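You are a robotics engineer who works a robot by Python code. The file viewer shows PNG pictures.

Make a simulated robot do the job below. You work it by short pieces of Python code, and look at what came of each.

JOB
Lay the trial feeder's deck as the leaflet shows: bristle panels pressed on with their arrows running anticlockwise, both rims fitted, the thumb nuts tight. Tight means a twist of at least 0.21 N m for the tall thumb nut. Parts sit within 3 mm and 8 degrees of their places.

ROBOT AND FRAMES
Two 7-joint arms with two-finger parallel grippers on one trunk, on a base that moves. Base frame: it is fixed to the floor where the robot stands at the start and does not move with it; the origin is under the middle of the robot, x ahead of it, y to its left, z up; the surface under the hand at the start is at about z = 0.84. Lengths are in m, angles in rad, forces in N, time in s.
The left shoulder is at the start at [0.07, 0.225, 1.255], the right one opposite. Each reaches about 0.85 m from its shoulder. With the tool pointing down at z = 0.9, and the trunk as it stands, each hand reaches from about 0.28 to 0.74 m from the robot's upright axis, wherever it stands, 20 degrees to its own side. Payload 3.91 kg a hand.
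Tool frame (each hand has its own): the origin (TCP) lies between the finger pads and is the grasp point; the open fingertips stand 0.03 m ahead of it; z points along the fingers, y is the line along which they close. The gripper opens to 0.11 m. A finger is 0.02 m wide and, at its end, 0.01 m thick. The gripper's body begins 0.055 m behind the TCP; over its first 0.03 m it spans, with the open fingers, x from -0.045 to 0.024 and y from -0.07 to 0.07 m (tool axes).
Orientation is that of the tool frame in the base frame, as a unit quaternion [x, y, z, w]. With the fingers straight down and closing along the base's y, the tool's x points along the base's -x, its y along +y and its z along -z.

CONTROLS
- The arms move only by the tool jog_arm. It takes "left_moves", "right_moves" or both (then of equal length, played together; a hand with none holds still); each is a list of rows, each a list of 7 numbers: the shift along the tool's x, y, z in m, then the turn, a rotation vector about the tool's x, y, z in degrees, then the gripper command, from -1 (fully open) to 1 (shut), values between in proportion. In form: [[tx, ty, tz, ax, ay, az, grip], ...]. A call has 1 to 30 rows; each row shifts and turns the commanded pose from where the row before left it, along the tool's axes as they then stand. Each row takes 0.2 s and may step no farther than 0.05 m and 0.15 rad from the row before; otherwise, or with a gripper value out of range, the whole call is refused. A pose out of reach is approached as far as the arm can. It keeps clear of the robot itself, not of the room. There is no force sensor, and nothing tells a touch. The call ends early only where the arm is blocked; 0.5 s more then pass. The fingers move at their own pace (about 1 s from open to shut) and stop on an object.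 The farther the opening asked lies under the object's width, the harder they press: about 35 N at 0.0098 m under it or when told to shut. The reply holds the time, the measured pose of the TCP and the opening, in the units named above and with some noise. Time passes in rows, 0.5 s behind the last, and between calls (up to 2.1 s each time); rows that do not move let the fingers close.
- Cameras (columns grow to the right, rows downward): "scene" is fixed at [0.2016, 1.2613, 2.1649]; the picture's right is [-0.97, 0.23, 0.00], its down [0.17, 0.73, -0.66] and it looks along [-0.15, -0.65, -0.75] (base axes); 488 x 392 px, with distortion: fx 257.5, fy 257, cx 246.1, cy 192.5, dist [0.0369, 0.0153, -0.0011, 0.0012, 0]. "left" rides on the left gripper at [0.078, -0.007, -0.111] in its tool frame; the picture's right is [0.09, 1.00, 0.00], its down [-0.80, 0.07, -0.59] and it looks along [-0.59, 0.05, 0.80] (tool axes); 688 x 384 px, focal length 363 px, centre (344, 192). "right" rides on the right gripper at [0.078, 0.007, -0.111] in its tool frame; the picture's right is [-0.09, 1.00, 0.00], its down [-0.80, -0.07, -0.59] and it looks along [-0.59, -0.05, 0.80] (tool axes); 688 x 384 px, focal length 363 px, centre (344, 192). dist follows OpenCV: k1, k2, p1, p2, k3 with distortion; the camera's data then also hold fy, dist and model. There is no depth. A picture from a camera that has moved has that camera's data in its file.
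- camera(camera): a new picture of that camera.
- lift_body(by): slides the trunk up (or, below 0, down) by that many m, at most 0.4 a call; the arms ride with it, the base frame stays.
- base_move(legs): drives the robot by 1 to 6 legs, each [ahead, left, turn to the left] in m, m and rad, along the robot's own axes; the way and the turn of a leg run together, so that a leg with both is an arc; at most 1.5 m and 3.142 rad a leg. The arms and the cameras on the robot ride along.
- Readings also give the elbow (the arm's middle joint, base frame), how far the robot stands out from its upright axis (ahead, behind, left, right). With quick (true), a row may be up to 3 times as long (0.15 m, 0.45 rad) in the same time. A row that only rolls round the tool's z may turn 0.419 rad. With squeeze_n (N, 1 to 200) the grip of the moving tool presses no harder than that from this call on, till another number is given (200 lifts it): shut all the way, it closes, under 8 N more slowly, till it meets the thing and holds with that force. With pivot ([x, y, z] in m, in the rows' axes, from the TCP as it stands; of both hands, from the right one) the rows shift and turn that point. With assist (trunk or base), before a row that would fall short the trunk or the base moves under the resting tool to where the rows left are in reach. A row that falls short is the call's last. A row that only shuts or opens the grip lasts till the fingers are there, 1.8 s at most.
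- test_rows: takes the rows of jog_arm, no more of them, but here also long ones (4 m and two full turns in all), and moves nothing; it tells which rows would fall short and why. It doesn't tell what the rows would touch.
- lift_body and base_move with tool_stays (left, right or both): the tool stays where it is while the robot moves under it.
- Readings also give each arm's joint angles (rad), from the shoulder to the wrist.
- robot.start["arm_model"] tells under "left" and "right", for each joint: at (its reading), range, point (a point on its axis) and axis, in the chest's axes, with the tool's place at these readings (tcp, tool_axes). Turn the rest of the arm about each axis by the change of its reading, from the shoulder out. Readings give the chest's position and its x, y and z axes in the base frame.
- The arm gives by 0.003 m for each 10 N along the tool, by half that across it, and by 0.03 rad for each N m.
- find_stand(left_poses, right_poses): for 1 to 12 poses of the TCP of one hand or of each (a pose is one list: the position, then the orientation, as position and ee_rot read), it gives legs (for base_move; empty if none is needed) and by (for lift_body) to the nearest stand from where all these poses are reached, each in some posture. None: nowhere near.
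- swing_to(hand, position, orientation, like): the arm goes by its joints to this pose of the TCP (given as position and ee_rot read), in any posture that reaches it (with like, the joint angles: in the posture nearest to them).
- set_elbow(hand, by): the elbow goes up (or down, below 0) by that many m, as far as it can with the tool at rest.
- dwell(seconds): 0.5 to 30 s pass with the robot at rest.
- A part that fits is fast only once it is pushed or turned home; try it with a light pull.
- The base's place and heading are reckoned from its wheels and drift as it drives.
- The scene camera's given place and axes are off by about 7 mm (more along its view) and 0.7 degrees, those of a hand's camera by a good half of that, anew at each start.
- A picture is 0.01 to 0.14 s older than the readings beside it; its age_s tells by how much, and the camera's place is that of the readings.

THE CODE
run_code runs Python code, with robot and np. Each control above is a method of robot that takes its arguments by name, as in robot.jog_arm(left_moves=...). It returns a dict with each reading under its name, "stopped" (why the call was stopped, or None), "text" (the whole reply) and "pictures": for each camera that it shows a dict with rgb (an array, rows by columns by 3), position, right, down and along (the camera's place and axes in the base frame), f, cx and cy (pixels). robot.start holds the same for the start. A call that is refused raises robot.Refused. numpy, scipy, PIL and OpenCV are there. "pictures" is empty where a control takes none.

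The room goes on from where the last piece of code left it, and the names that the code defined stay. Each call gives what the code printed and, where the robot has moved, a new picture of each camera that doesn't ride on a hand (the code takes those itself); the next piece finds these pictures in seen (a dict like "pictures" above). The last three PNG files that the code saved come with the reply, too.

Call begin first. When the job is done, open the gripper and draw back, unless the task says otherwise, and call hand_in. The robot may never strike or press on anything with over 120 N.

Request:
begin()

```text
The code runs in /workdir/runs/start0.
clock: 0.0
left_position: [0.4431, -0.0029, 1.2162]
left_ee_rot: [0.0, 1.0, 0.001, -0.001]
left_gripper_width: 0.11
left_joint angles: [2.765, 0.014, -2.344, 1.698, -0.644, 1.098, -2.972]
left_elbow: [0.1938, 0.2182, 1.5294]
right_position: [0.3589, -0.3298, 1.1082]
right_ee_rot: [0.0, 1.0, 0.001, 0.0]
right_gripper_width: 0.1099
right_joint angles: [-0.105, 2.108, 0.307, 2.244, -1.344, 0.518, 2.419]
right_elbow: [0.1038, -0.4775, 1.4077]
trunk travel left (down, up): [-0.75, 0.19]
robot x, y, heading: [0.0004, -0.0037, -0.001]
stands out: [0.489, 0.265, 0.29, 0.563]
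chest position: [0.0032, -0.0029, 1.2547]
chest axes: [[1.0, 0.0, -0.0031], [0.0, 1.0, 0.0017], [0.0031, -0.0017, 1.0]]
at 0 s; pictures: scene
```

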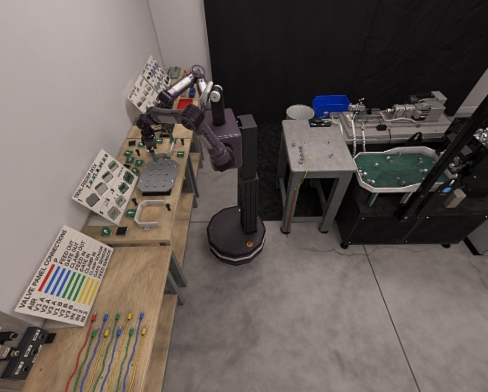

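```python
from PIL import Image
import cv2
print(robot.start.keys())
print(robot.start['arm_model'])
def save(p,name,s=1):
    im=Image.fromarray(p['rgb'] if isinstance(p,dict) else p)
    if s!=1: im=im.resize((int(im.width*s),int(im.height*s)),Image.LANCZOS)
    im.save(name)
l=robot.camera(camera='left'); r=robot.camera(camera='right')
print(l['text'])
print({k:v for k,v in l['pictures']['left'].items() if k!='rgb'})
save(l['pictures']['left'],'l.png',2); save(r['pictures']['right'],'r.png',2)
save(robot.start['pictures']['scene']['rgb'][40:300,40:260],'s.png',4)
```

```text
dict_keys(['stopped', 'text', 'clock', 'left_position', 'left_ee_rot', 'left_gripper_width', 'left_joint angles', 'left_elbow', 'right_position', 'right_ee_rot', 'right_gripper_width', 'right_joint angles', 'right_elbow', 'trunk travel left (down, up)', 'robot x, y, heading', 'stands out', 'chest position', 'chest axes', 'pictures', 'arm_model'])
{'left': {'at': [2.76425, 0.01449, -2.34415, 1.69786, -0.64403, 1.09694, -2.97247], 'range': [[-1.15192, 2.96706], [-0.40143, 2.56563], [-2.56563, 2.56563], [0.03491, 2.51327], [-1.46608, 1.46608], [-2.00713, 2.00713], [-3.00197, 3.00197]], 'point': [[0.0662, 0.1571, 0.0001], [0.0662, 0.2271, 0.0], [0.099, 0.2286, 0.0838], [0.1889, 0.2176, 0.2743], [0.3695, 0.0132, 0.1894], [0.4354, 0.0019, 0.1556], [0.4357, 0.0018, 0.1006]], 'axis': [[0.0, -1.0, 0.0017], [-0.9308, 0.0006, 0.3656], [-0.3655, -0.016, -0.9307], [0.6623, 0.698, -0.2722], [-0.4454, 0.0748, -0.8922], [0.1679, 0.9858, -0.0012], [-0.0049, 0.0021, 1.0]], 'slides': [False, False, False, False, False, False, False], 'tcp': [0.4364, 0.0015, -0.0344], 'tool_axes': [[-1.0, -0.0004, -0.0049], [-0.0004, 1.0, -0.0021], [0.0049, -0.0021, -1.0]]}, 'right': {'at': [-0.10437, 2.10853, 0.3077, 2.24519, -1.34478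, 0.51854, 2.41938], 'range': [[-1.15192, 2.96706], [-0.40143, 2.56563], [-2.56563, 2.56563], [0.03491, 2.51327], [-1.46608, 1.46608], [-2.00713, 2.00713], [-3.00197, 3.00197]], 'point': [[0.0662, -0.1529, 0.0007], [0.0662, -0.2229, 0.0008], [0.0708, -0.3001, 0.0468], [0.1012, -0.4772, 0.1573], [0.3219, -0.3014, 0.1125], [0.3501, -0.3261, 0.0476], [0.3504, -0.3262, -0.0074]], 'axis': [[0.0, -1.0, 0.0017], [-0.9949, 0.0002, 0.1011], [0.0518, -0.858, 0.511], [-0.2186, 0.4896, 0.8441], [0.6489, -0.5732, 0.5004], [0.6613, 0.7501, 0.0017], [0.0053, -0.0024, -1.0]], 'slides': [False, False, False, False, False, False, False], 'tcp': [0.3511, -0.3266, -0.1424], 'tool_axes': [[-1.0, 0.0002, -0.0053], [0.0002, 1.0, -0.0024], [0.0053, -0.0024, -1.0]]}}
taken
{'position': array([ 0.3647, -0.0102,  1.3288]), 'right': array([-0.0882,  0.9961,  0.002 ]), 'down': array([0.8006, 0.0697, 0.5952]), 'along': array([ 0.5927,  0.0541, -0.8036]), 'f': 363.2, 'cx': 344.0, 'cy': 192.0, 'age_s': 0.103}
at 0 s; pictures: l.png, r.png, s.png
```

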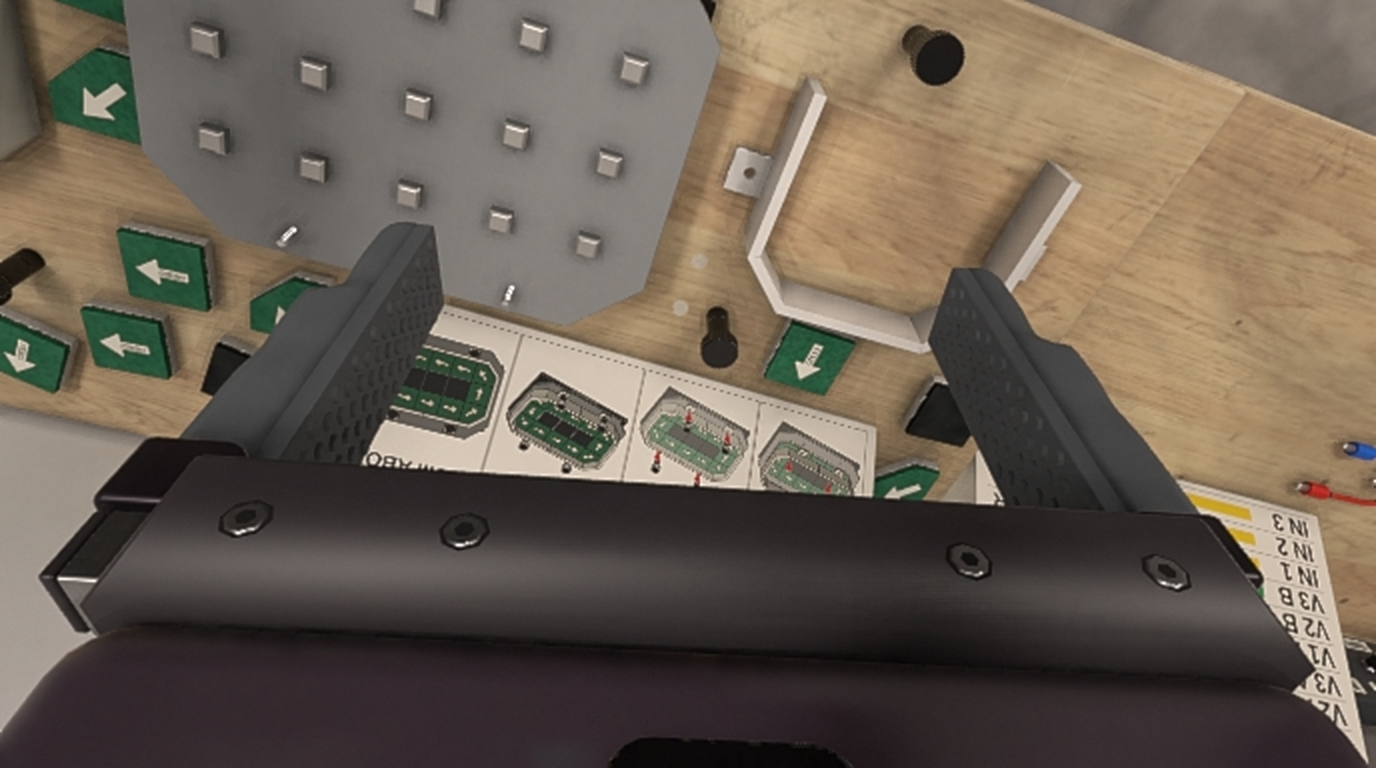

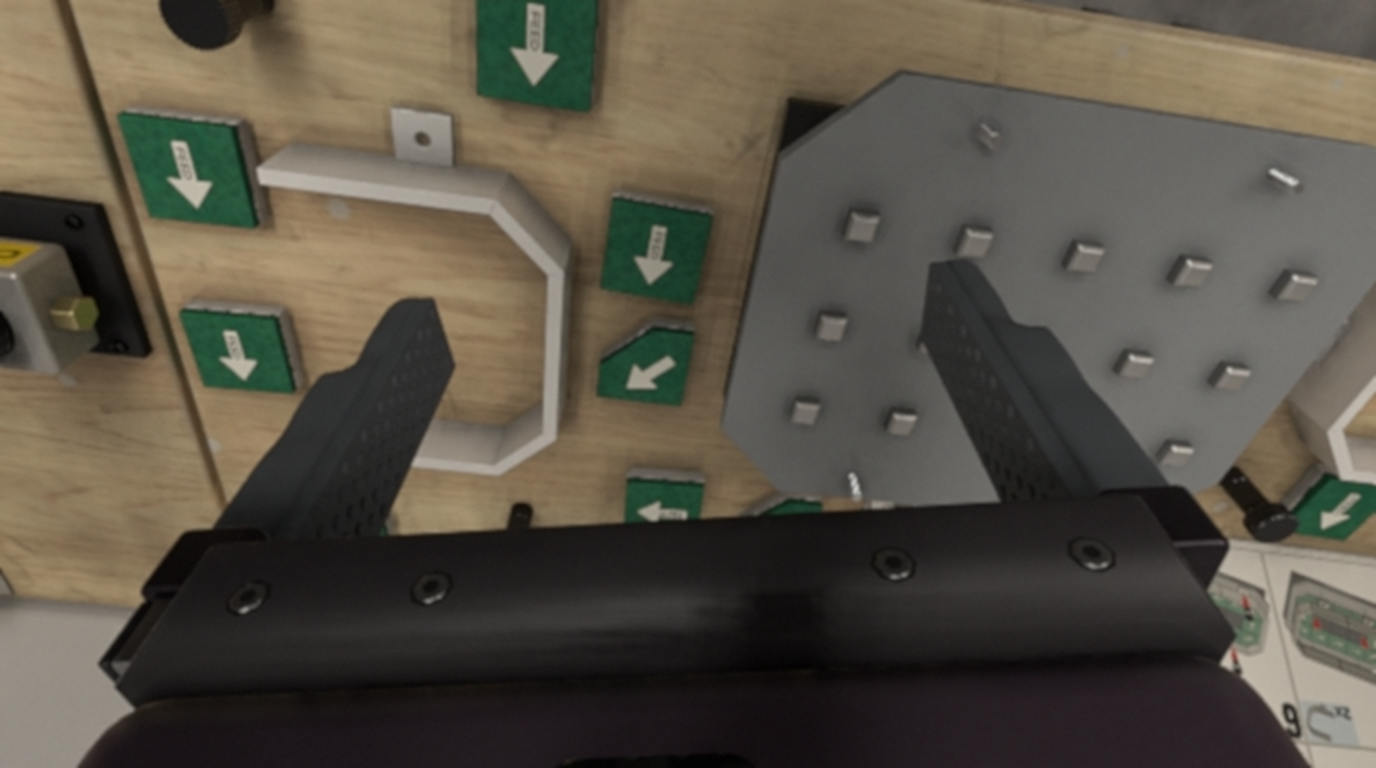

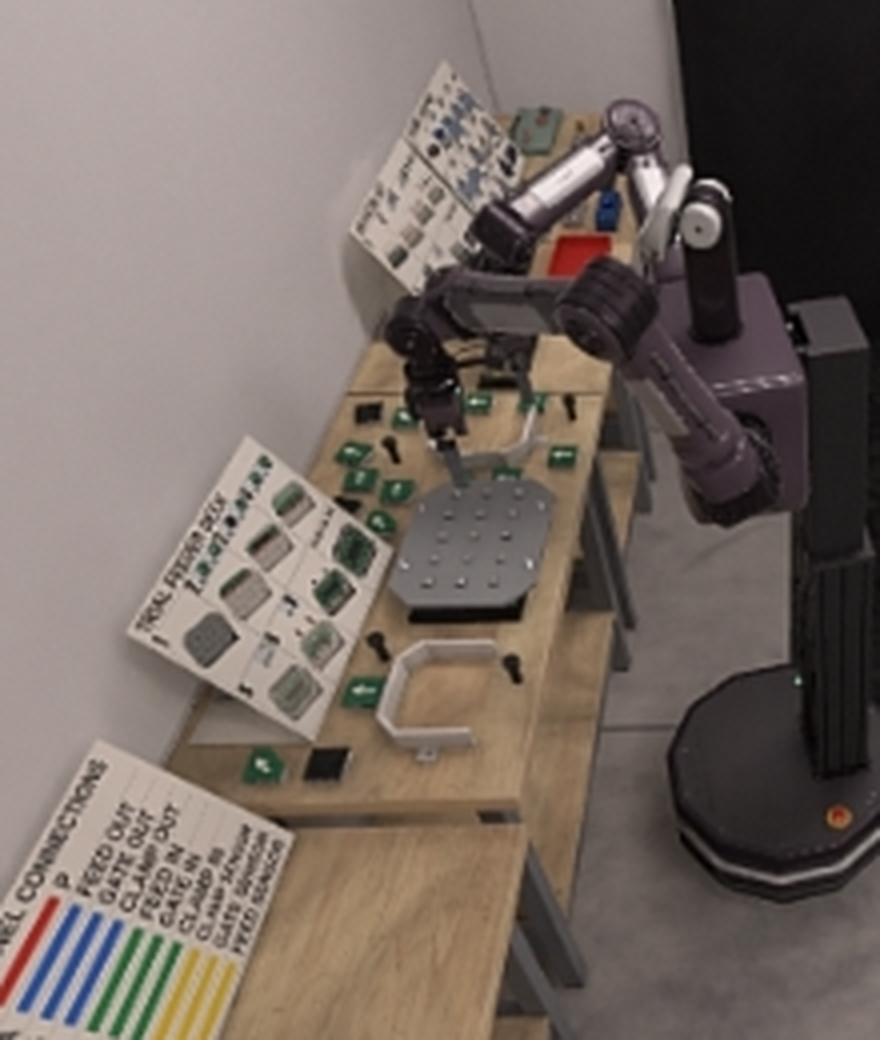

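```python
from scipy.spatial.transform import Rotation as Rot
import json, pickle
ST={'last':robot.start}
GR={'left':-1.0,'right':-1.0}
def upd(r):
    if 'left_position' in r: ST['last']=r
    return r
def pose(h,r=None):
    r=r or ST['last']
    return np.array(r[h+'_position'],float), Rot.from_quat(r[h+'_ee_rot'])
def Rdown(yaw_deg=0,pitch=0,roll=0):
    # yaw about base z; pitch>0: fingers point forward (away from the camera side)
    return Rot.from_euler('z',yaw_deg,degrees=True)*Rot.from_quat([0,1,0,0])*Rot.from_euler('y',-pitch,degrees=True)*Rot.from_euler('x',roll,degrees=True)
def rows_between(p0,R0,p1,R1,g,step=0.045,astep=0.14,n=None):
    d=np.linalg.norm(p1-p0); rv=(R0.inv()*R1).as_rotvec(); a=np.linalg.norm(rv)
    if n is None: n=max(1,int(np.ceil(max(d/step,a/astep))))
    rows=[]; Rc=R0
    for i in range(n):
        t=Rc.inv().apply((p1-p0)/n)
        rows.append([*map(float,t),*map(float,np.degrees(rv/n)),float(g)])
        Rc=Rc*Rot.from_rotvec(rv/n)
    return rows
def jog(h,rows,**kw):
    r=robot.jog_arm(**{h+'_moves':rows},**kw); upd(r)
    if r['stopped']: print('STOPPED',r['stopped'])
    return r
def move(h,p,R=None,g=None,step=0.045,astep=0.14,verbose=True,**kw):
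    p0,R0=pose(h)
    if R is None: R=R0
    if g is not None: GR[h]=g
    p=np.array(p,float)
    rows=rows_between(p0,R0,p,R,GR[h],step,astep)
    for i in range(0,len(rows),30):
        r=jog(h,rows[i:i+30],**kw)
        if r['stopped']: break
    p1,R1=pose(h)
    if verbose: print(h,'at',p1.round(4),'err mm',((p1-p)*1000).round(1),'rot err',np.degrees((R1*R.inv()).as_rotvec()).round(2),'w',r[h+'_gripper_width'])
    return r
PICS={}
def snap(h,name=None,s=2,flip=False):
    r=robot.camera(camera=h); p=r['pictures'][h]
    if name:
        PICS[name]=p
        a=p['rgb'][::-1,::-1] if flip else p['rgb']
        save(np.ascontiguousarray(a),name+'.png',s)
    return p
def ray(p,u,v):
    d=np.array(p['right'])*(u-p['cx'])/p['f']+np.array(p['down'])*(v-p['cy'])/p['f']+np.array(p['along'])
    return np.array(p['position']),d/np.linalg.norm(d)
def hit(p,u,v,z):
    o,d=ray(p,u,v); return o+d*(z-o[2])/d[2]
def proj(p,X):
    X=np.atleast_2d(X)-np.array(p['position'])
    z=X@np.array(p['along'])
    return np.stack([p['cx']+p['f']*(X@np.array(p['right']))/z,p['cy']+p['f']*(X@np.array(p['down']))/z],-1)
L0=l['pictures']['left']; R0p=r['pictures']['right']
for n,uv in dict(leaf_br=(437,214),leaf_b=(222,152),nut=(457,20),edge1=(515,0),edge2=(687,65)).items(): print(n,hit(L0,*uv,0.84))
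for n,uv in dict(edge1=(490,0),edge2=(687,30)).items(): print(n,hit(R0p,*uv,0.84))
print(Rdown(0,30).apply([0,0,1]))
print(robot.test_rows(left_moves=rows_between(*pose('left'),np.array([0.46,0.05,1.25]),Rdown(0,35),-1))['text'])
```

```text
leaf_br [0.75891497 0.1895046  0.84      ]
leaf_b [ 0.66487032 -0.1721378   0.84      ]
nut [0.44856035 0.13894003 0.84      ]
edge1 [0.42067566 0.20251848 0.84      ]
edge2 [0.4757677  0.45952575 0.84      ]
edge1 [ 0.34980336 -0.19400553  0.84      ]
edge2 [0.3937955  0.00224269 0.84      ]
[ 0.5        0.        -0.8660254]
every row is in reach
at 0 s; pictures: scene
```

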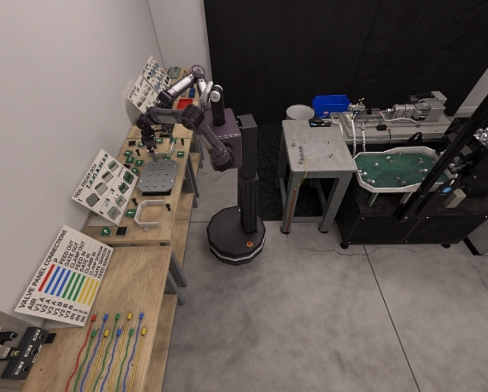

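```python
move('left',[0.50,-0.02,1.25],Rdown(-12,35))
p=snap('left','leaf1',2,True)
```

```text
left at [ 0.5013 -0.0192  1.2518] err mm [1.3 0.8 1.8] rot err [-0.09 -0.    0.05] w 0.11
at 2 s; pictures: scene, leaf1.png
```

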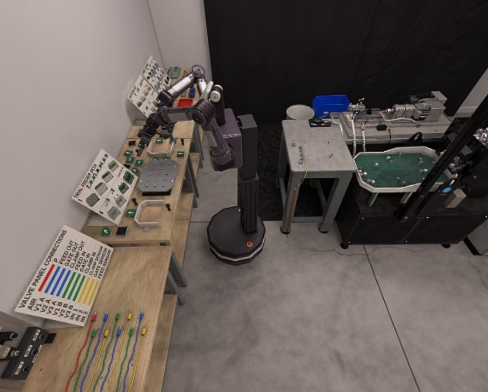

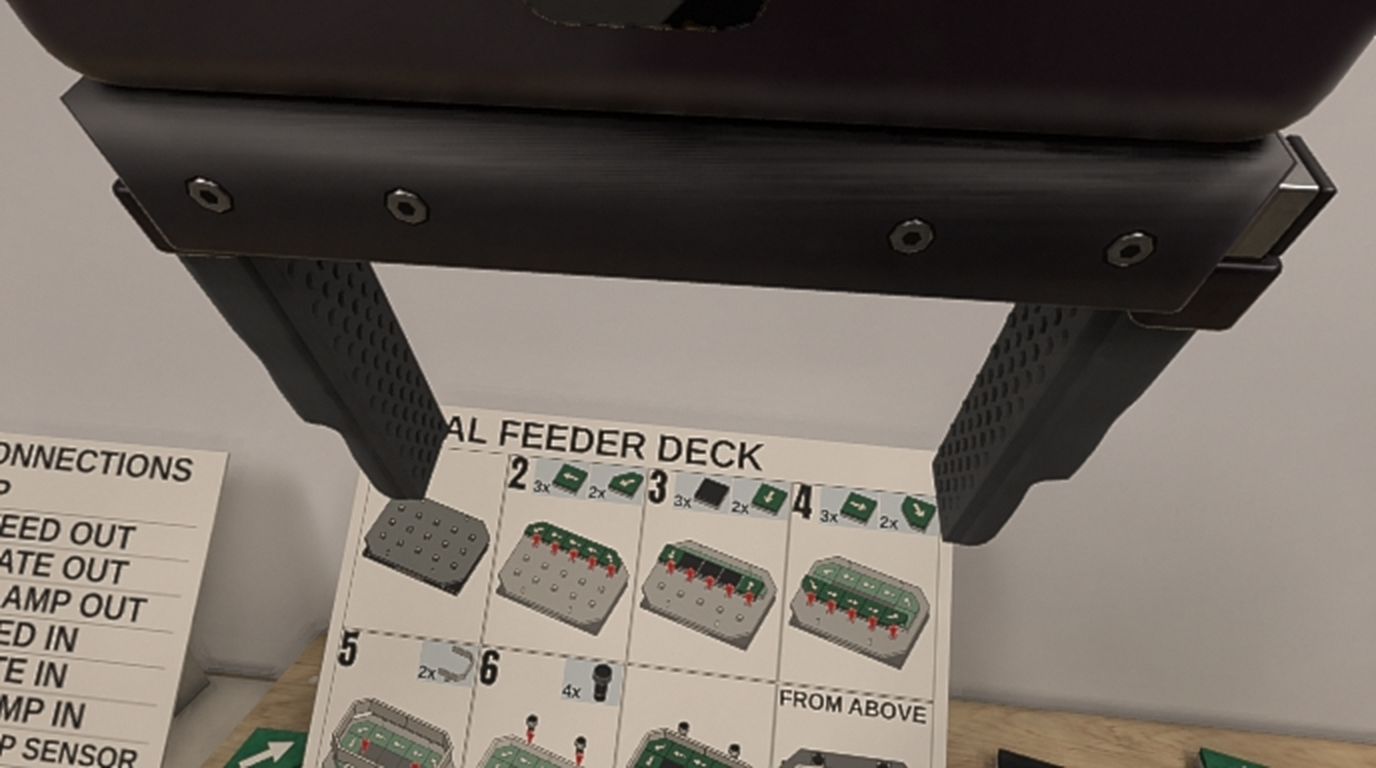

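```python
move('left',[0.61,-0.04,1.10],Rdown(-14,17))
p=snap('left','leaf2',2,True)
```

```text
left at [ 0.5545 -0.0298  1.1736] err mm [-55.5  10.2  73.6] rot err [-1.74 -8.72  1.33] w 0.11
at 3 s; pictures: scene, leaf2.png
```

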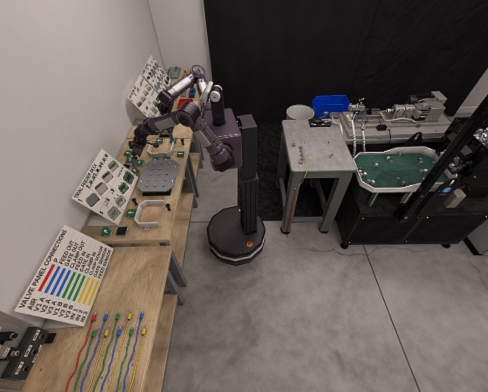

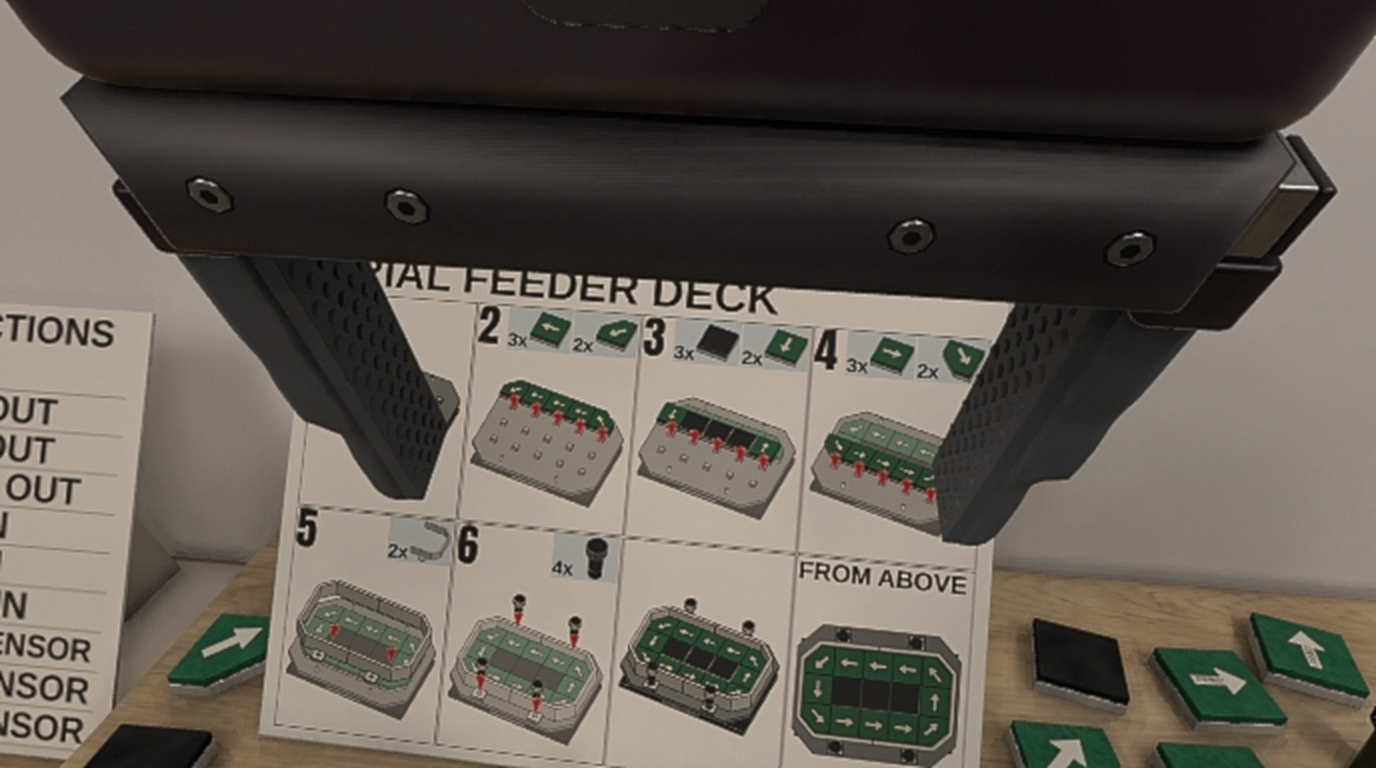

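```python
print(ST['last']['text'])
a=PICS['leaf2']['rgb'][::-1,::-1]
save(np.ascontiguousarray(a[140:384,130:510]),'z.png',4)
```

```text
clock: 3.3
left_position: [0.5545, -0.0298, 1.1736]
left_ee_rot: [0.108, 0.969, -0.022, 0.223]
left_gripper_width: 0.11
left_joint angles: [2.717, -0.166, -2.55, 1.674, -0.316, 0.567, -3.012]
left_elbow: [0.206, 0.1618, 1.5149]
left hand out of reach, approached as far as the arm can: row 3 (row 3: joint 3, 7 at its end (1 is at the shoulder); short by 0.017 m and 0.035 rad)
right_position: [0.3584, -0.3296, 1.1084]
right_ee_rot: [0.0, 1.0, 0.001, -0.001]
right_gripper_width: 0.1099
right_joint angles: [-0.103, 2.108, 0.307, 2.246, -1.346, 0.52, 2.419]
right_elbow: [0.1042, -0.4805, 1.4114]
left joints allow a turn about the tool's z of: [0.0, -6.283]
trunk travel left (down, up): [-0.75, 0.19]
robot x, y, heading: [0.0004, -0.0037, -0.001]
stands out: [0.589, 0.265, 0.286, 0.563]
chest position: [0.0031, -0.0029, 1.2544]
chest axes: [[1.0, 0.0, -0.0029], [0.0, 1.0, 0.0017], [0.0029, -0.0017, 1.0]]
at 3 s; pictures: z.png
```

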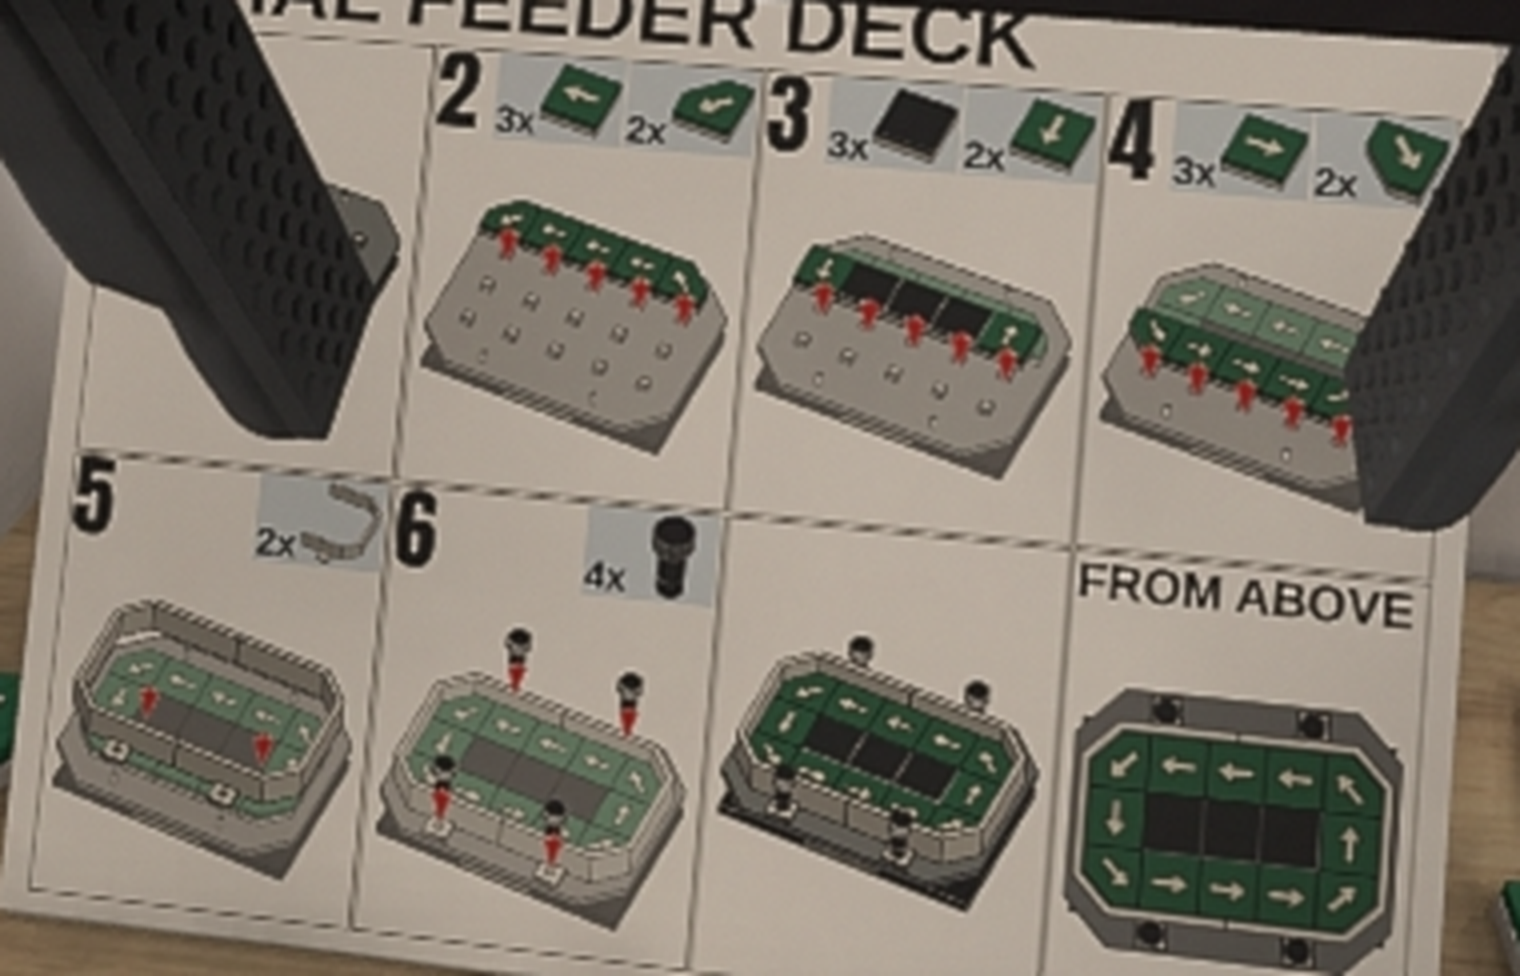

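```python
import time
from scipy.optimize import least_squares
AM=robot.start['arm_model']
def rodr(a,t):
    a=np.array(a,float); a/=np.linalg.norm(a)
    K=np.array([[0,-a[2],a[1]],[a[2],0,-a[0]],[-a[1],a[0],0]])
    return np.eye(3)+np.sin(t)*K+(1-np.cos(t))*K@K
def fk_chest(h,q,full=False):
    m=AM[h]; R=np.eye(3); t=np.zeros(3); pts=[];axs=[]
    for i in range(7):
        Ri=rodr(m['axis'][i],q[i]-m['at'][i]); pt=np.array(m['point'][i])
        pts.append(R@pt+t); axs.append(R@np.array(m['axis'][i]))
        t=R@(pt-Ri@pt)+t; R=R@Ri
    p=R@np.array(m['tcp'])+t; Rt=R@np.array(m['tool_axes']).T
    return (p,Rt,np.array(pts),np.array(axs)) if full else (p,Rt)
def chest(r=None):
    r=r or ST['last']
    return np.array(r['chest position']),np.array(r['chest axes']).T
def fk(h,q,ch=None):
    c,C=ch or chest(); p,R=fk_chest(h,q); return c+C@p,Rot.from_matrix(C@R)
for h in ['left','right']:
    p,R=fk(h,ST['last'][h+'_joint angles']); print(p,R.as_quat(),ST['last'][h+'_position'],ST['last'][h+'_ee_rot'])
def ik(h,p,R,q0,ch=None,w=0.02,iters=150):
    c,C=ch or chest(); rg=np.array(AM[h]['range']); mid=rg.mean(1); half=(rg[:,1]-rg[:,0])/2
    pc=C.T@(np.array(p)-c); Rc=C.T@R.as_matrix(); q=np.array(q0,float)
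    for it in range(iters):
        pp,RR,pts,axs=fk_chest(h,q,True)
        e=np.r_[pc-pp,0.3*Rot.from_matrix(Rc@RR.T).as_rotvec()]
        J=np.r_[np.cross(axs,pp-pts).T,0.3*axs.T]
        Jp=J.T@np.linalg.inv(J@J.T+1e-4*np.eye(6))
        dq=Jp@e
        if it<iters-15:
            u=(q-mid)/half
            dq=dq+(np.eye(7)-np.linalg.pinv(J)@J)@(-w*5*u**5/half*3)
        n=np.abs(dq).max()
        if n>0.3: dq*=0.3/n
        q=np.clip(q+dq,rg[:,0],rg[:,1])
    pp,RR,pts,axs=fk_chest(h,q,True)
    err=np.linalg.norm(np.r_[pc-pp,0.3*Rot.from_matrix(Rc@RR.T).as_rotvec()])
    return q,err,np.minimum(q-rg[:,0],rg[:,1]-q).min(),c+C@pts[3]
def iks(h,p,R,n=14,ch=None,seed=0):
    rs=np.random.RandomState(seed); rg=np.array(AM[h]['range']); out=[]
    for i in range(n):
        q,e,m,el=ik(h,p,R,rs.uniform(rg[:,0],rg[:,1]),ch,iters=70)
        if e<1e-3 and not any(np.abs(q-o[0]).max()<0.25 for o in out): out.append((q,m,el))
    return sorted(out,key=lambda o:-o[1])
np.set_printoptions(precision=4,suppress=True,linewidth=150)
t=time.time()
for h in ['left','right']:
  for yaw in [0,90,180,-90]:
    print(h,yaw)
    for q,m,el in iks(h,[0.52,-0.06,0.92],Rdown(yaw)): print('  ',q.round(2),round(m,2),el.round(2))
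print(time.time()-t)
```

```text
[ 0.54976145 -0.02792438  1.17591569] [ 0.10638903  0.96829132 -0.02260664  0.22490494] [0.5545, -0.0298, 1.1736] [0.108, 0.969, -0.022, 0.223]
[ 0.35323154 -0.32922232  1.11046879] [ 7.66363676e-05  9.99999872e-01 -1.06911278e-04  4.88840961e-04] [0.3584, -0.3296, 1.1084] [0.0, 1.0, 0.001, -0.001]
left 0
   [ 0.54 -0.28 -0.55  1.29  0.22 -1.89  0.41] 0.12 [0.23 0.13 1.02]
   [ 0.63 -0.25 -0.74  1.2   0.78 -1.93 -0.02] 0.08 [0.25 0.14 1.03]
   [ 1.96 -0.31 -2.53  1.24 -0.58  0.65 -3.  ] 0.0 [0.34 0.12 1.35]
left 90
   [ 1.69 -0.14 -2.07  1.08 -1.16  0.35 -1.87] 0.26 [0.36 0.16 1.28]
   [ 0.55 -0.27 -0.6   1.27  0.35 -1.89  1.88] 0.11 [0.23 0.13 1.02]
left 180
   [ 1.66 -0.13 -2.01  1.06 -1.21  0.29 -0.35] 0.25 [0.36 0.17 1.27]
   [ 0.51 -0.33 -0.4   1.29 -0.22 -1.89 -2.42] 0.07 [0.22 0.12 1.02]
   [ 0.7  -0.25 -0.83  1.11  1.07 -1.98  2.9 ] 0.03 [0.27 0.14 1.04]
left -90
   [ 0.52 -0.3  -0.49  1.29  0.02 -1.89 -1.02] 0.1 [0.23 0.13 1.02]
   [ 0.59 -0.26 -0.67  1.25  0.57 -1.91 -1.42] 0.1 [0.24 0.14 1.02]
right 0
   [ 0.42 -0.1  -0.4   1.54  0.2  -1.97  0.22] 0.03 [ 0.21 -0.19  0.99]
   [ 0.46 -0.04 -0.51  1.53  0.46 -1.99  0.06] 0.02 [ 0.22 -0.2   0.99]
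right 90
   [ 0.4  -0.12 -0.36  1.55  0.08 -1.97 -1.27] 0.04 [ 0.2  -0.18  0.99]
   [ 0.45 -0.05 -0.49  1.53  0.41 -1.98 -1.48] 0.02 [ 0.21 -0.2   0.99]
right 180
   [ 1.74  0.22 -2.08  1.4  -1.13  0.24 -0.38] 0.33 [ 0.36 -0.28  1.3 ]
   [ 0.38 -0.22 -0.19  1.54 -0.34 -1.98 -2.57] 0.03 [ 0.2  -0.16  0.99]
right -90
   [ 1.76  0.21 -2.11  1.41 -1.11  0.26 -1.93] 0.36 [ 0.36 -0.27  1.3 ]
   [ 0.43 -0.08 -0.44  1.54  0.28 -1.98  1.74] 0.03 [ 0.21 -0.19  0.99]
9.508117198944092
at 3 s; pictures: none, as the robot has not moved
```

```python
c0,C0=chest()
qA=np.array([0.5,0.2,-0.3,1.3,0,-1.6,0.3])
for dz in [0.18,0.09]:
  for z in [0.88,1.02]:
    print('dz',dz,'z',z)
    for x in [0.35,0.45,0.55,0.65]:
        s=''
        for y in [-0.2,-0.1,0,0.1,0.2,0.3,0.4]:
            q,e,m,el=ik('left',[x,y,z],Rdown(-12),qA,(c0+[0,0,dz],C0),iters=50)
            s+=' %5.2f'%m if e<1e-3 else '   -  '
        print(x,s)
```

```text
dz 0.18 z 0.88
0.35    -    0.27  0.44  0.50  0.46  0.38  0.40
0.45    -    0.13  0.31  0.40  0.44  0.47  0.55
0.55    -     -    0.19  0.35  0.44  0.54  0.67
0.65    -     -     -     -     -     -     -  
dz 0.18 z 1.02
0.35   0.03  0.19  0.17  0.18  0.19  0.18  0.17
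0.45    -    0.14  0.20  0.18  0.17  0.17  0.19
0.55    -    0.02  0.18  0.26  0.24  0.25  0.28
0.65    -     -    0.07  0.28  0.40  0.47  0.47
dz 0.09 z 0.88
0.35   0.03  0.28  0.31  0.32  0.34  0.33  0.30
0.45    -    0.14  0.30  0.32  0.31  0.31  0.32
0.55    -    0.03  0.20  0.31  0.38  0.39  0.43
0.65    -     -     -    0.26  0.41  0.48   -  
dz 0.09 z 1.02
0.35   0.00   -     -     -     -     -     -  
0.45    -    0.03   -     -     -     -     -  
0.55    -    0.00  0.09  0.03  0.01  0.02  0.06
0.65    -     -    0.11  0.24  0.20  0.22  0.29
at 3 s; pictures: none, as the robot has not moved
```

```python
r=upd(robot.lift_body(by=0.17)); print(r['chest position'],r['left_position'],r['right_position'])
qL,e,m,el=ik('left',[0.50,0.20,1.10],Rdown(-12,5),qA); print(qL,e,m,el)
qR,e,m,el=ik('right',[0.45,-0.33,1.10],Rdown(-12,5),qA); print(qR,e,m,el)
try:
    r=upd(robot.swing_to(hand='left',position=[0.50,0.20,1.10],orientation=list(Rdown(-12,5).as_quat()),like=list(qL))); print(r['text'])
except robot.Refused as ex: print('ref',ex)
```

```text
[0.0045, -0.0034, 1.4245] [0.5551, -0.0311, 1.3438] [0.359, -0.3306, 1.2773]
[ 0.2439  0.0838 -0.1701  1.8288  0.3174 -1.9871 -0.3444] 1.7848983453103523e-16 0.02007332901034653 [0.1621 0.2455 1.1391]
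[ 0.0918  0.1393  0.1556  1.9686  0.2823 -2.0071 -0.2057] 0.0005145570867676406 0.0 [ 0.1174 -0.2709  1.131 ]
ref it found no way there; nothing moved
at 6 s; pictures: scene
```

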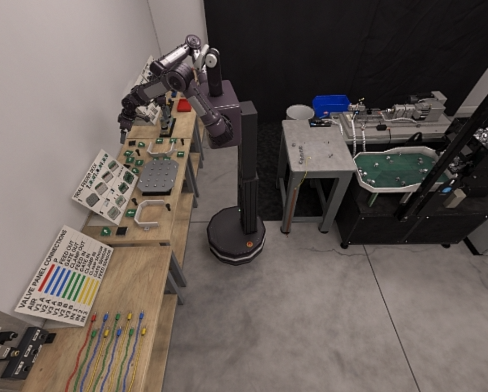

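```python
def qnow(h): return np.array(ST['last'][h+'_joint angles'])
for h,pt in [('left',[0.52,0.25,1.12]),('right',[0.48,-0.35,1.12])]:
    qT,e,m,el=ik(h,pt,Rdown(-12,20),qA); print(h,qT,e,m)
    q0=qnow(h)
    for s in np.linspace(0,1,11):
        q=q0+(qT-q0)*s; p,R=fk(h,q); print('  ',round(s,1),p.round(3),R.apply([0,0,1]).round(2),(chest()[0]+fk_chest(h,q,True)[2][3]).round(2))
```

```text
left [ 0.1886  0.0516 -0.0264  1.9247  0.548  -1.7994 -0.6991] 3.7475784022384924e-16 0.20770921224089478
   0.0 [ 0.551 -0.029  1.346] [ 0.43 -0.09 -0.9 ] [0.21 0.16 1.69]
   0.1 [ 0.47  -0.168  1.277] [ 0.26 -0.44 -0.86] [0.26 0.17 1.65]
   0.2 [ 0.37  -0.281  1.287] [ 0.06 -0.75 -0.65] [0.31 0.17 1.59]
   0.3 [ 0.301 -0.349  1.368] [-0.02 -0.95 -0.3 ] [0.35 0.17 1.53]
   0.4 [ 0.299 -0.36   1.48 ] [ 0.09 -0.99  0.07] [0.37 0.18 1.47]
   0.5 [ 0.369 -0.314  1.569] [ 0.37 -0.88  0.31] [0.37 0.19 1.4 ]
   0.6 [ 0.48  -0.221  1.591] [ 0.7  -0.65  0.3 ] [0.35 0.2  1.33]
   0.7 [ 0.583 -0.099  1.529] [ 0.92 -0.39  0.04] [0.32 0.2  1.26]
   0.8 [0.635 0.031 1.403] [ 0.92 -0.17 -0.35] [0.28 0.22 1.21]
   0.9 [0.612 0.152 1.252] [ 0.69 -0.06 -0.72] [0.22 0.23 1.16]
   1.0 [0.52 0.25 1.12] [ 0.33 -0.07 -0.94] [0.15 0.24 1.13]
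right [ 0.0752  0.1336  0.1609  2.0214  0.4721 -1.7898 -0.3859] 1.0983513111271519e-16 0.2173374861803805
   0.0 [ 0.355 -0.329  1.279] [-0.  0. -1.] [ 0.11 -0.48  1.58]
   0.1 [ 0.421 -0.308  1.276] [ 0.3   0.16 -0.94] [ 0.1  -0.51  1.53]
   0.2 [ 0.483 -0.294  1.295] [ 0.57  0.27 -0.77] [ 0.09 -0.52  1.47]
   0.3 [ 0.534 -0.298  1.328] [ 0.8   0.28 -0.54] [ 0.09 -0.53  1.41]
   0.4 [ 0.569 -0.326  1.359] [ 0.94  0.16 -0.31] [ 0.09 -0.52  1.36]
   0.5 [ 0.585 -0.372  1.373] [ 0.98 -0.05 -0.17] [ 0.09 -0.5   1.3 ]
   0.6 [ 0.583 -0.421  1.358] [ 0.94 -0.29 -0.16] [ 0.09 -0.47  1.25]
   0.7 [ 0.566 -0.455  1.313] [ 0.83 -0.47 -0.3 ] [ 0.1  -0.43  1.2 ]
   0.8 [ 0.54  -0.46   1.246] [ 0.68 -0.5  -0.54] [ 0.1  -0.38  1.17]
   0.9 [ 0.51  -0.424  1.175] [ 0.5  -0.37 -0.78] [ 0.11 -0.33  1.14]
   1.0 [ 0.48 -0.35  1.12] [ 0.33 -0.07 -0.94] [ 0.11 -0.27  1.13]
at 6 s; pictures: none, as the robot has not moved
```

```python
def swing_q(h,q):
    p,R=fk(h,q)
    try:
        r=upd(robot.swing_to(hand=h,position=list(map(float,p)),orientation=list(map(float,R.as_quat())),like=list(map(float,q))))
        print(h,r['stopped'],r[h+'_position'],r[h+'_joint angles'],'want',np.round(q,2)); return True
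    except robot.Refused as ex:
        print('refused',ex); return False
qT,e,m,el=ik('right',[0.48,-0.38,1.12],Rdown(-12,20),qA); q0=qnow('right')
for s in [0.35,0.7,1.0]:
    if not swing_q('right',q0+(qT-q0)*s): break
qT,e,m,el=ik('left',[0.52,0.25,1.12],Rdown(-12,20),qA); q0=qnow('left')
def lpath(s): return q0+(qT-q0)*s+np.array([0,0.9,0,0,-0.5,0,0])*np.sin(np.pi*s)
for s in np.linspace(0,1,11):
    q=lpath(s); p,R=fk('left',q); print('  ',round(s,1),p.round(3),R.apply([0,0,1]).round(2),(chest()[0]+fk_chest('left',q,True)[2][3]).round(2))
```

```text
right None [0.5595, -0.3176, 1.3637] [-0.063, 1.396, 0.328, 2.169, -0.726, -0.298, 1.403] want [-0.03  1.41  0.29  2.15 -0.71 -0.29  1.4 ]
right None [0.5625, -0.4859, 1.3332] [-0.166, 1.292, 0.279, 2.068, -0.44, -1.03, 1.288] want [ 0.04  0.71  0.27  2.06 -0.08 -1.1   0.39]
refused it found no way there; nothing moved
   0.0 [ 0.551 -0.027  1.347] [ 0.43 -0.09 -0.9 ] [0.2  0.16 1.69]
   0.1 [ 0.548 -0.081  1.342] [ 0.4  -0.44 -0.81] [0.27 0.25 1.65]
   0.2 [ 0.576 -0.081  1.371] [ 0.48 -0.63 -0.61] [0.3  0.33 1.59]
   0.3 [ 0.621 -0.033  1.398] [ 0.65 -0.64 -0.41] [0.31 0.39 1.52]
   0.4 [0.661 0.037 1.412] [ 0.82 -0.51 -0.26] [0.3  0.42 1.46]
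   0.5 [0.684 0.1   1.419] [ 0.93 -0.32 -0.16] [0.28 0.44 1.41]
   0.6 [0.691 0.145 1.42 ] [ 0.99 -0.12 -0.11] [0.28 0.43 1.36]
   0.7 [0.685 0.181 1.403] [ 0.98  0.08 -0.16] [0.27 0.41 1.3 ]
   0.8 [0.665 0.218 1.349] [ 0.9   0.22 -0.37] [0.25 0.37 1.23]
   0.9 [0.616 0.249 1.246] [ 0.68  0.2  -0.7 ] [0.21 0.31 1.17]
   1.0 [0.52 0.25 1.12] [ 0.33 -0.07 -0.94] [0.15 0.24 1.13]
at 10 s; pictures: scene
```

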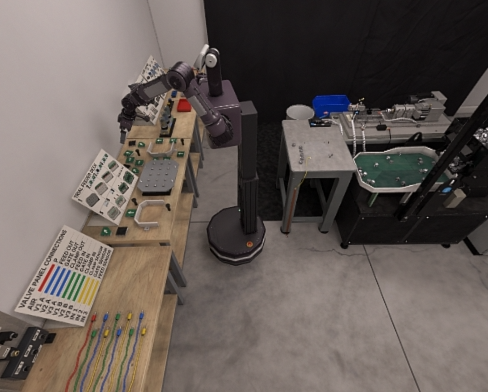

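```python
p0,R0=pose('right')
rows=rows_between(p0,R0,np.array([0.48,-0.40,1.13]),Rdown(-12,20),-1)
print(robot.test_rows(right_moves=rows)['text'])
r=upd(robot.set_elbow(hand='right',by=-0.15)); print(r['text'])
p0,R0=pose('right')
rows=rows_between(p0,R0,np.array([0.48,-0.40,1.13]),Rdown(-12,20),-1)
print(robot.test_rows(right_moves=rows)['text'])
```

```text
every row is in reach
clock: 12.0
left_position: [0.5553, -0.0319, 1.3445]
left_ee_rot: [0.109, 0.968, -0.023, 0.224]
left_gripper_width: 0.11
left_joint angles: [2.719, -0.169, -2.552, 1.676, -0.311, 0.567, -3.009]
left_elbow: [0.2085, 0.162, 1.687]
right_position: [0.5637, -0.4866, 1.3349]
right_ee_rot: [0.079, 0.795, -0.269, 0.538]
right_gripper_width: 0.1099
right_joint angles: [0.061, 0.646, 0.286, 2.08, -0.038, -1.11, 0.284]
right_elbow: [0.1047, -0.4124, 1.1906]
trunk travel left (down, up): [-0.92, 0.02]
robot x, y, heading: [0.0004, -0.0037, -0.001]
stands out: [0.618, 0.265, 0.286, 0.558]
chest position: [0.0059, -0.0026, 1.4251]
chest axes: [[1.0, 0.0, -0.0035], [0.0, 1.0, 0.0018], [0.0035, -0.0018, 1.0]]
every row is in reach
at 12 s; pictures: scene
```

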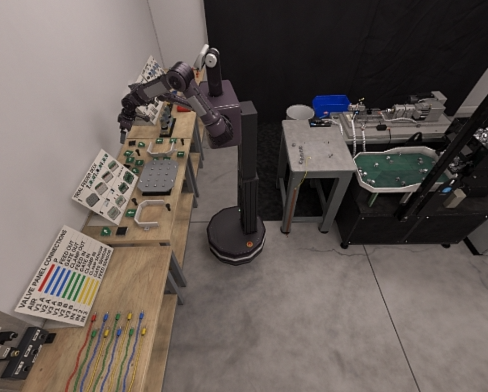

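```python
_move=move
def move(h,p,R=None,g=None,step=0.045,astep=0.14,verbose=True,**kw):
    r=_move(h,p,R,g,step,astep,verbose,**kw)
    for ln in r['text'].split('\n'):
        if 'out of reach' in ln or 'block' in ln or 'short' in ln: print('!!',ln)
    if verbose: print('   q',r[h+'_joint angles'])
    return r
move('right',[0.48,-0.40,1.13],Rdown(-12,20))
for s in [0.2,0.4,0.6,0.8]:
    if not swing_q('left',lpath(s)): break
```

```text
right at [ 0.4803 -0.3981  1.1279] err mm [ 0.3  1.9 -2.1] rot err [ 0.02 -0.16 -0.12] w 0.1099
   q [-0.728, 1.916, 0.412, 1.953, -0.911, -0.145, 2.372]
left None [0.5771, -0.0818, 1.3686] [2.227, 0.412, -2.051, 1.742, -0.436, 0.093, -2.545] want [ 2.21  0.4  -2.05  1.73 -0.43  0.09 -2.55]
left None [0.6623, 0.0341, 1.4114] [1.686, 0.782, -1.515, 1.794, -0.452, -0.396, -2.094] want [ 1.71  0.78 -1.54  1.78 -0.44 -0.38 -2.08]
left None [0.6915, 0.1455, 1.4199] [1.607, 0.897, -1.504, 1.841, -0.29, -0.808, -1.292] want [ 1.2   0.82 -1.04  1.83 -0.27 -0.85 -1.62]
left None [0.6667, 0.2198, 1.3477] [1.187, 0.798, -0.934, 1.819, -0.99, -1.171, 0.171] want [ 0.69  0.54 -0.53  1.87  0.08 -1.32 -1.16]
at 24 s; pictures: scene
```

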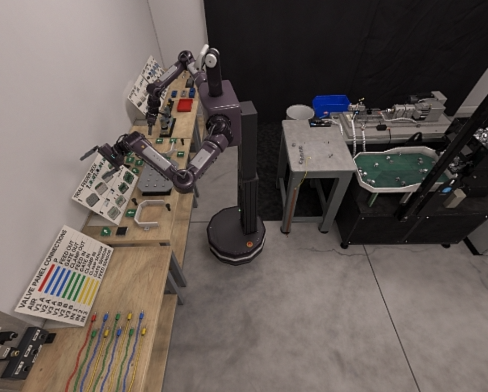

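```python
move('left',[0.55,0.22,1.2],Rdown(-12,25))
move('left',[0.47,0.20,1.12],Rdown(-12,0))
p=snap('left','sv_l1',2,True)
move('right',[0.40,-0.40,1.13],Rdown(-12,0))
p=snap('right','sv_r1',2,True)
```

```text
left at [0.5495 0.2202 1.2005] err mm [-0.5  0.2  0.5] rot err [ 0.22 -0.36 -0.29] w 0.11
   q [1.833, 0.969, -1.834, 1.892, -1.14, -0.168, 2.257]
left at [0.4702 0.1997 1.1205] err mm [ 0.2 -0.3  0.5] rot err [-0.1   0.13 -0.05] w 0.11
   q [1.792, 0.756, -1.997, 1.81, -1.264, 0.091, 2.395]
right at [ 0.3994 -0.3997  1.1296] err mm [-0.6  0.3 -0.4] rot err [-0.24 -0.09  0.07] w 0.1099
   q [-0.654, 1.897, 0.38, 1.955, -1.196, 0.122, 2.351]
at 32 s; pictures: scene, sv_l1.png, sv_r1.png
```

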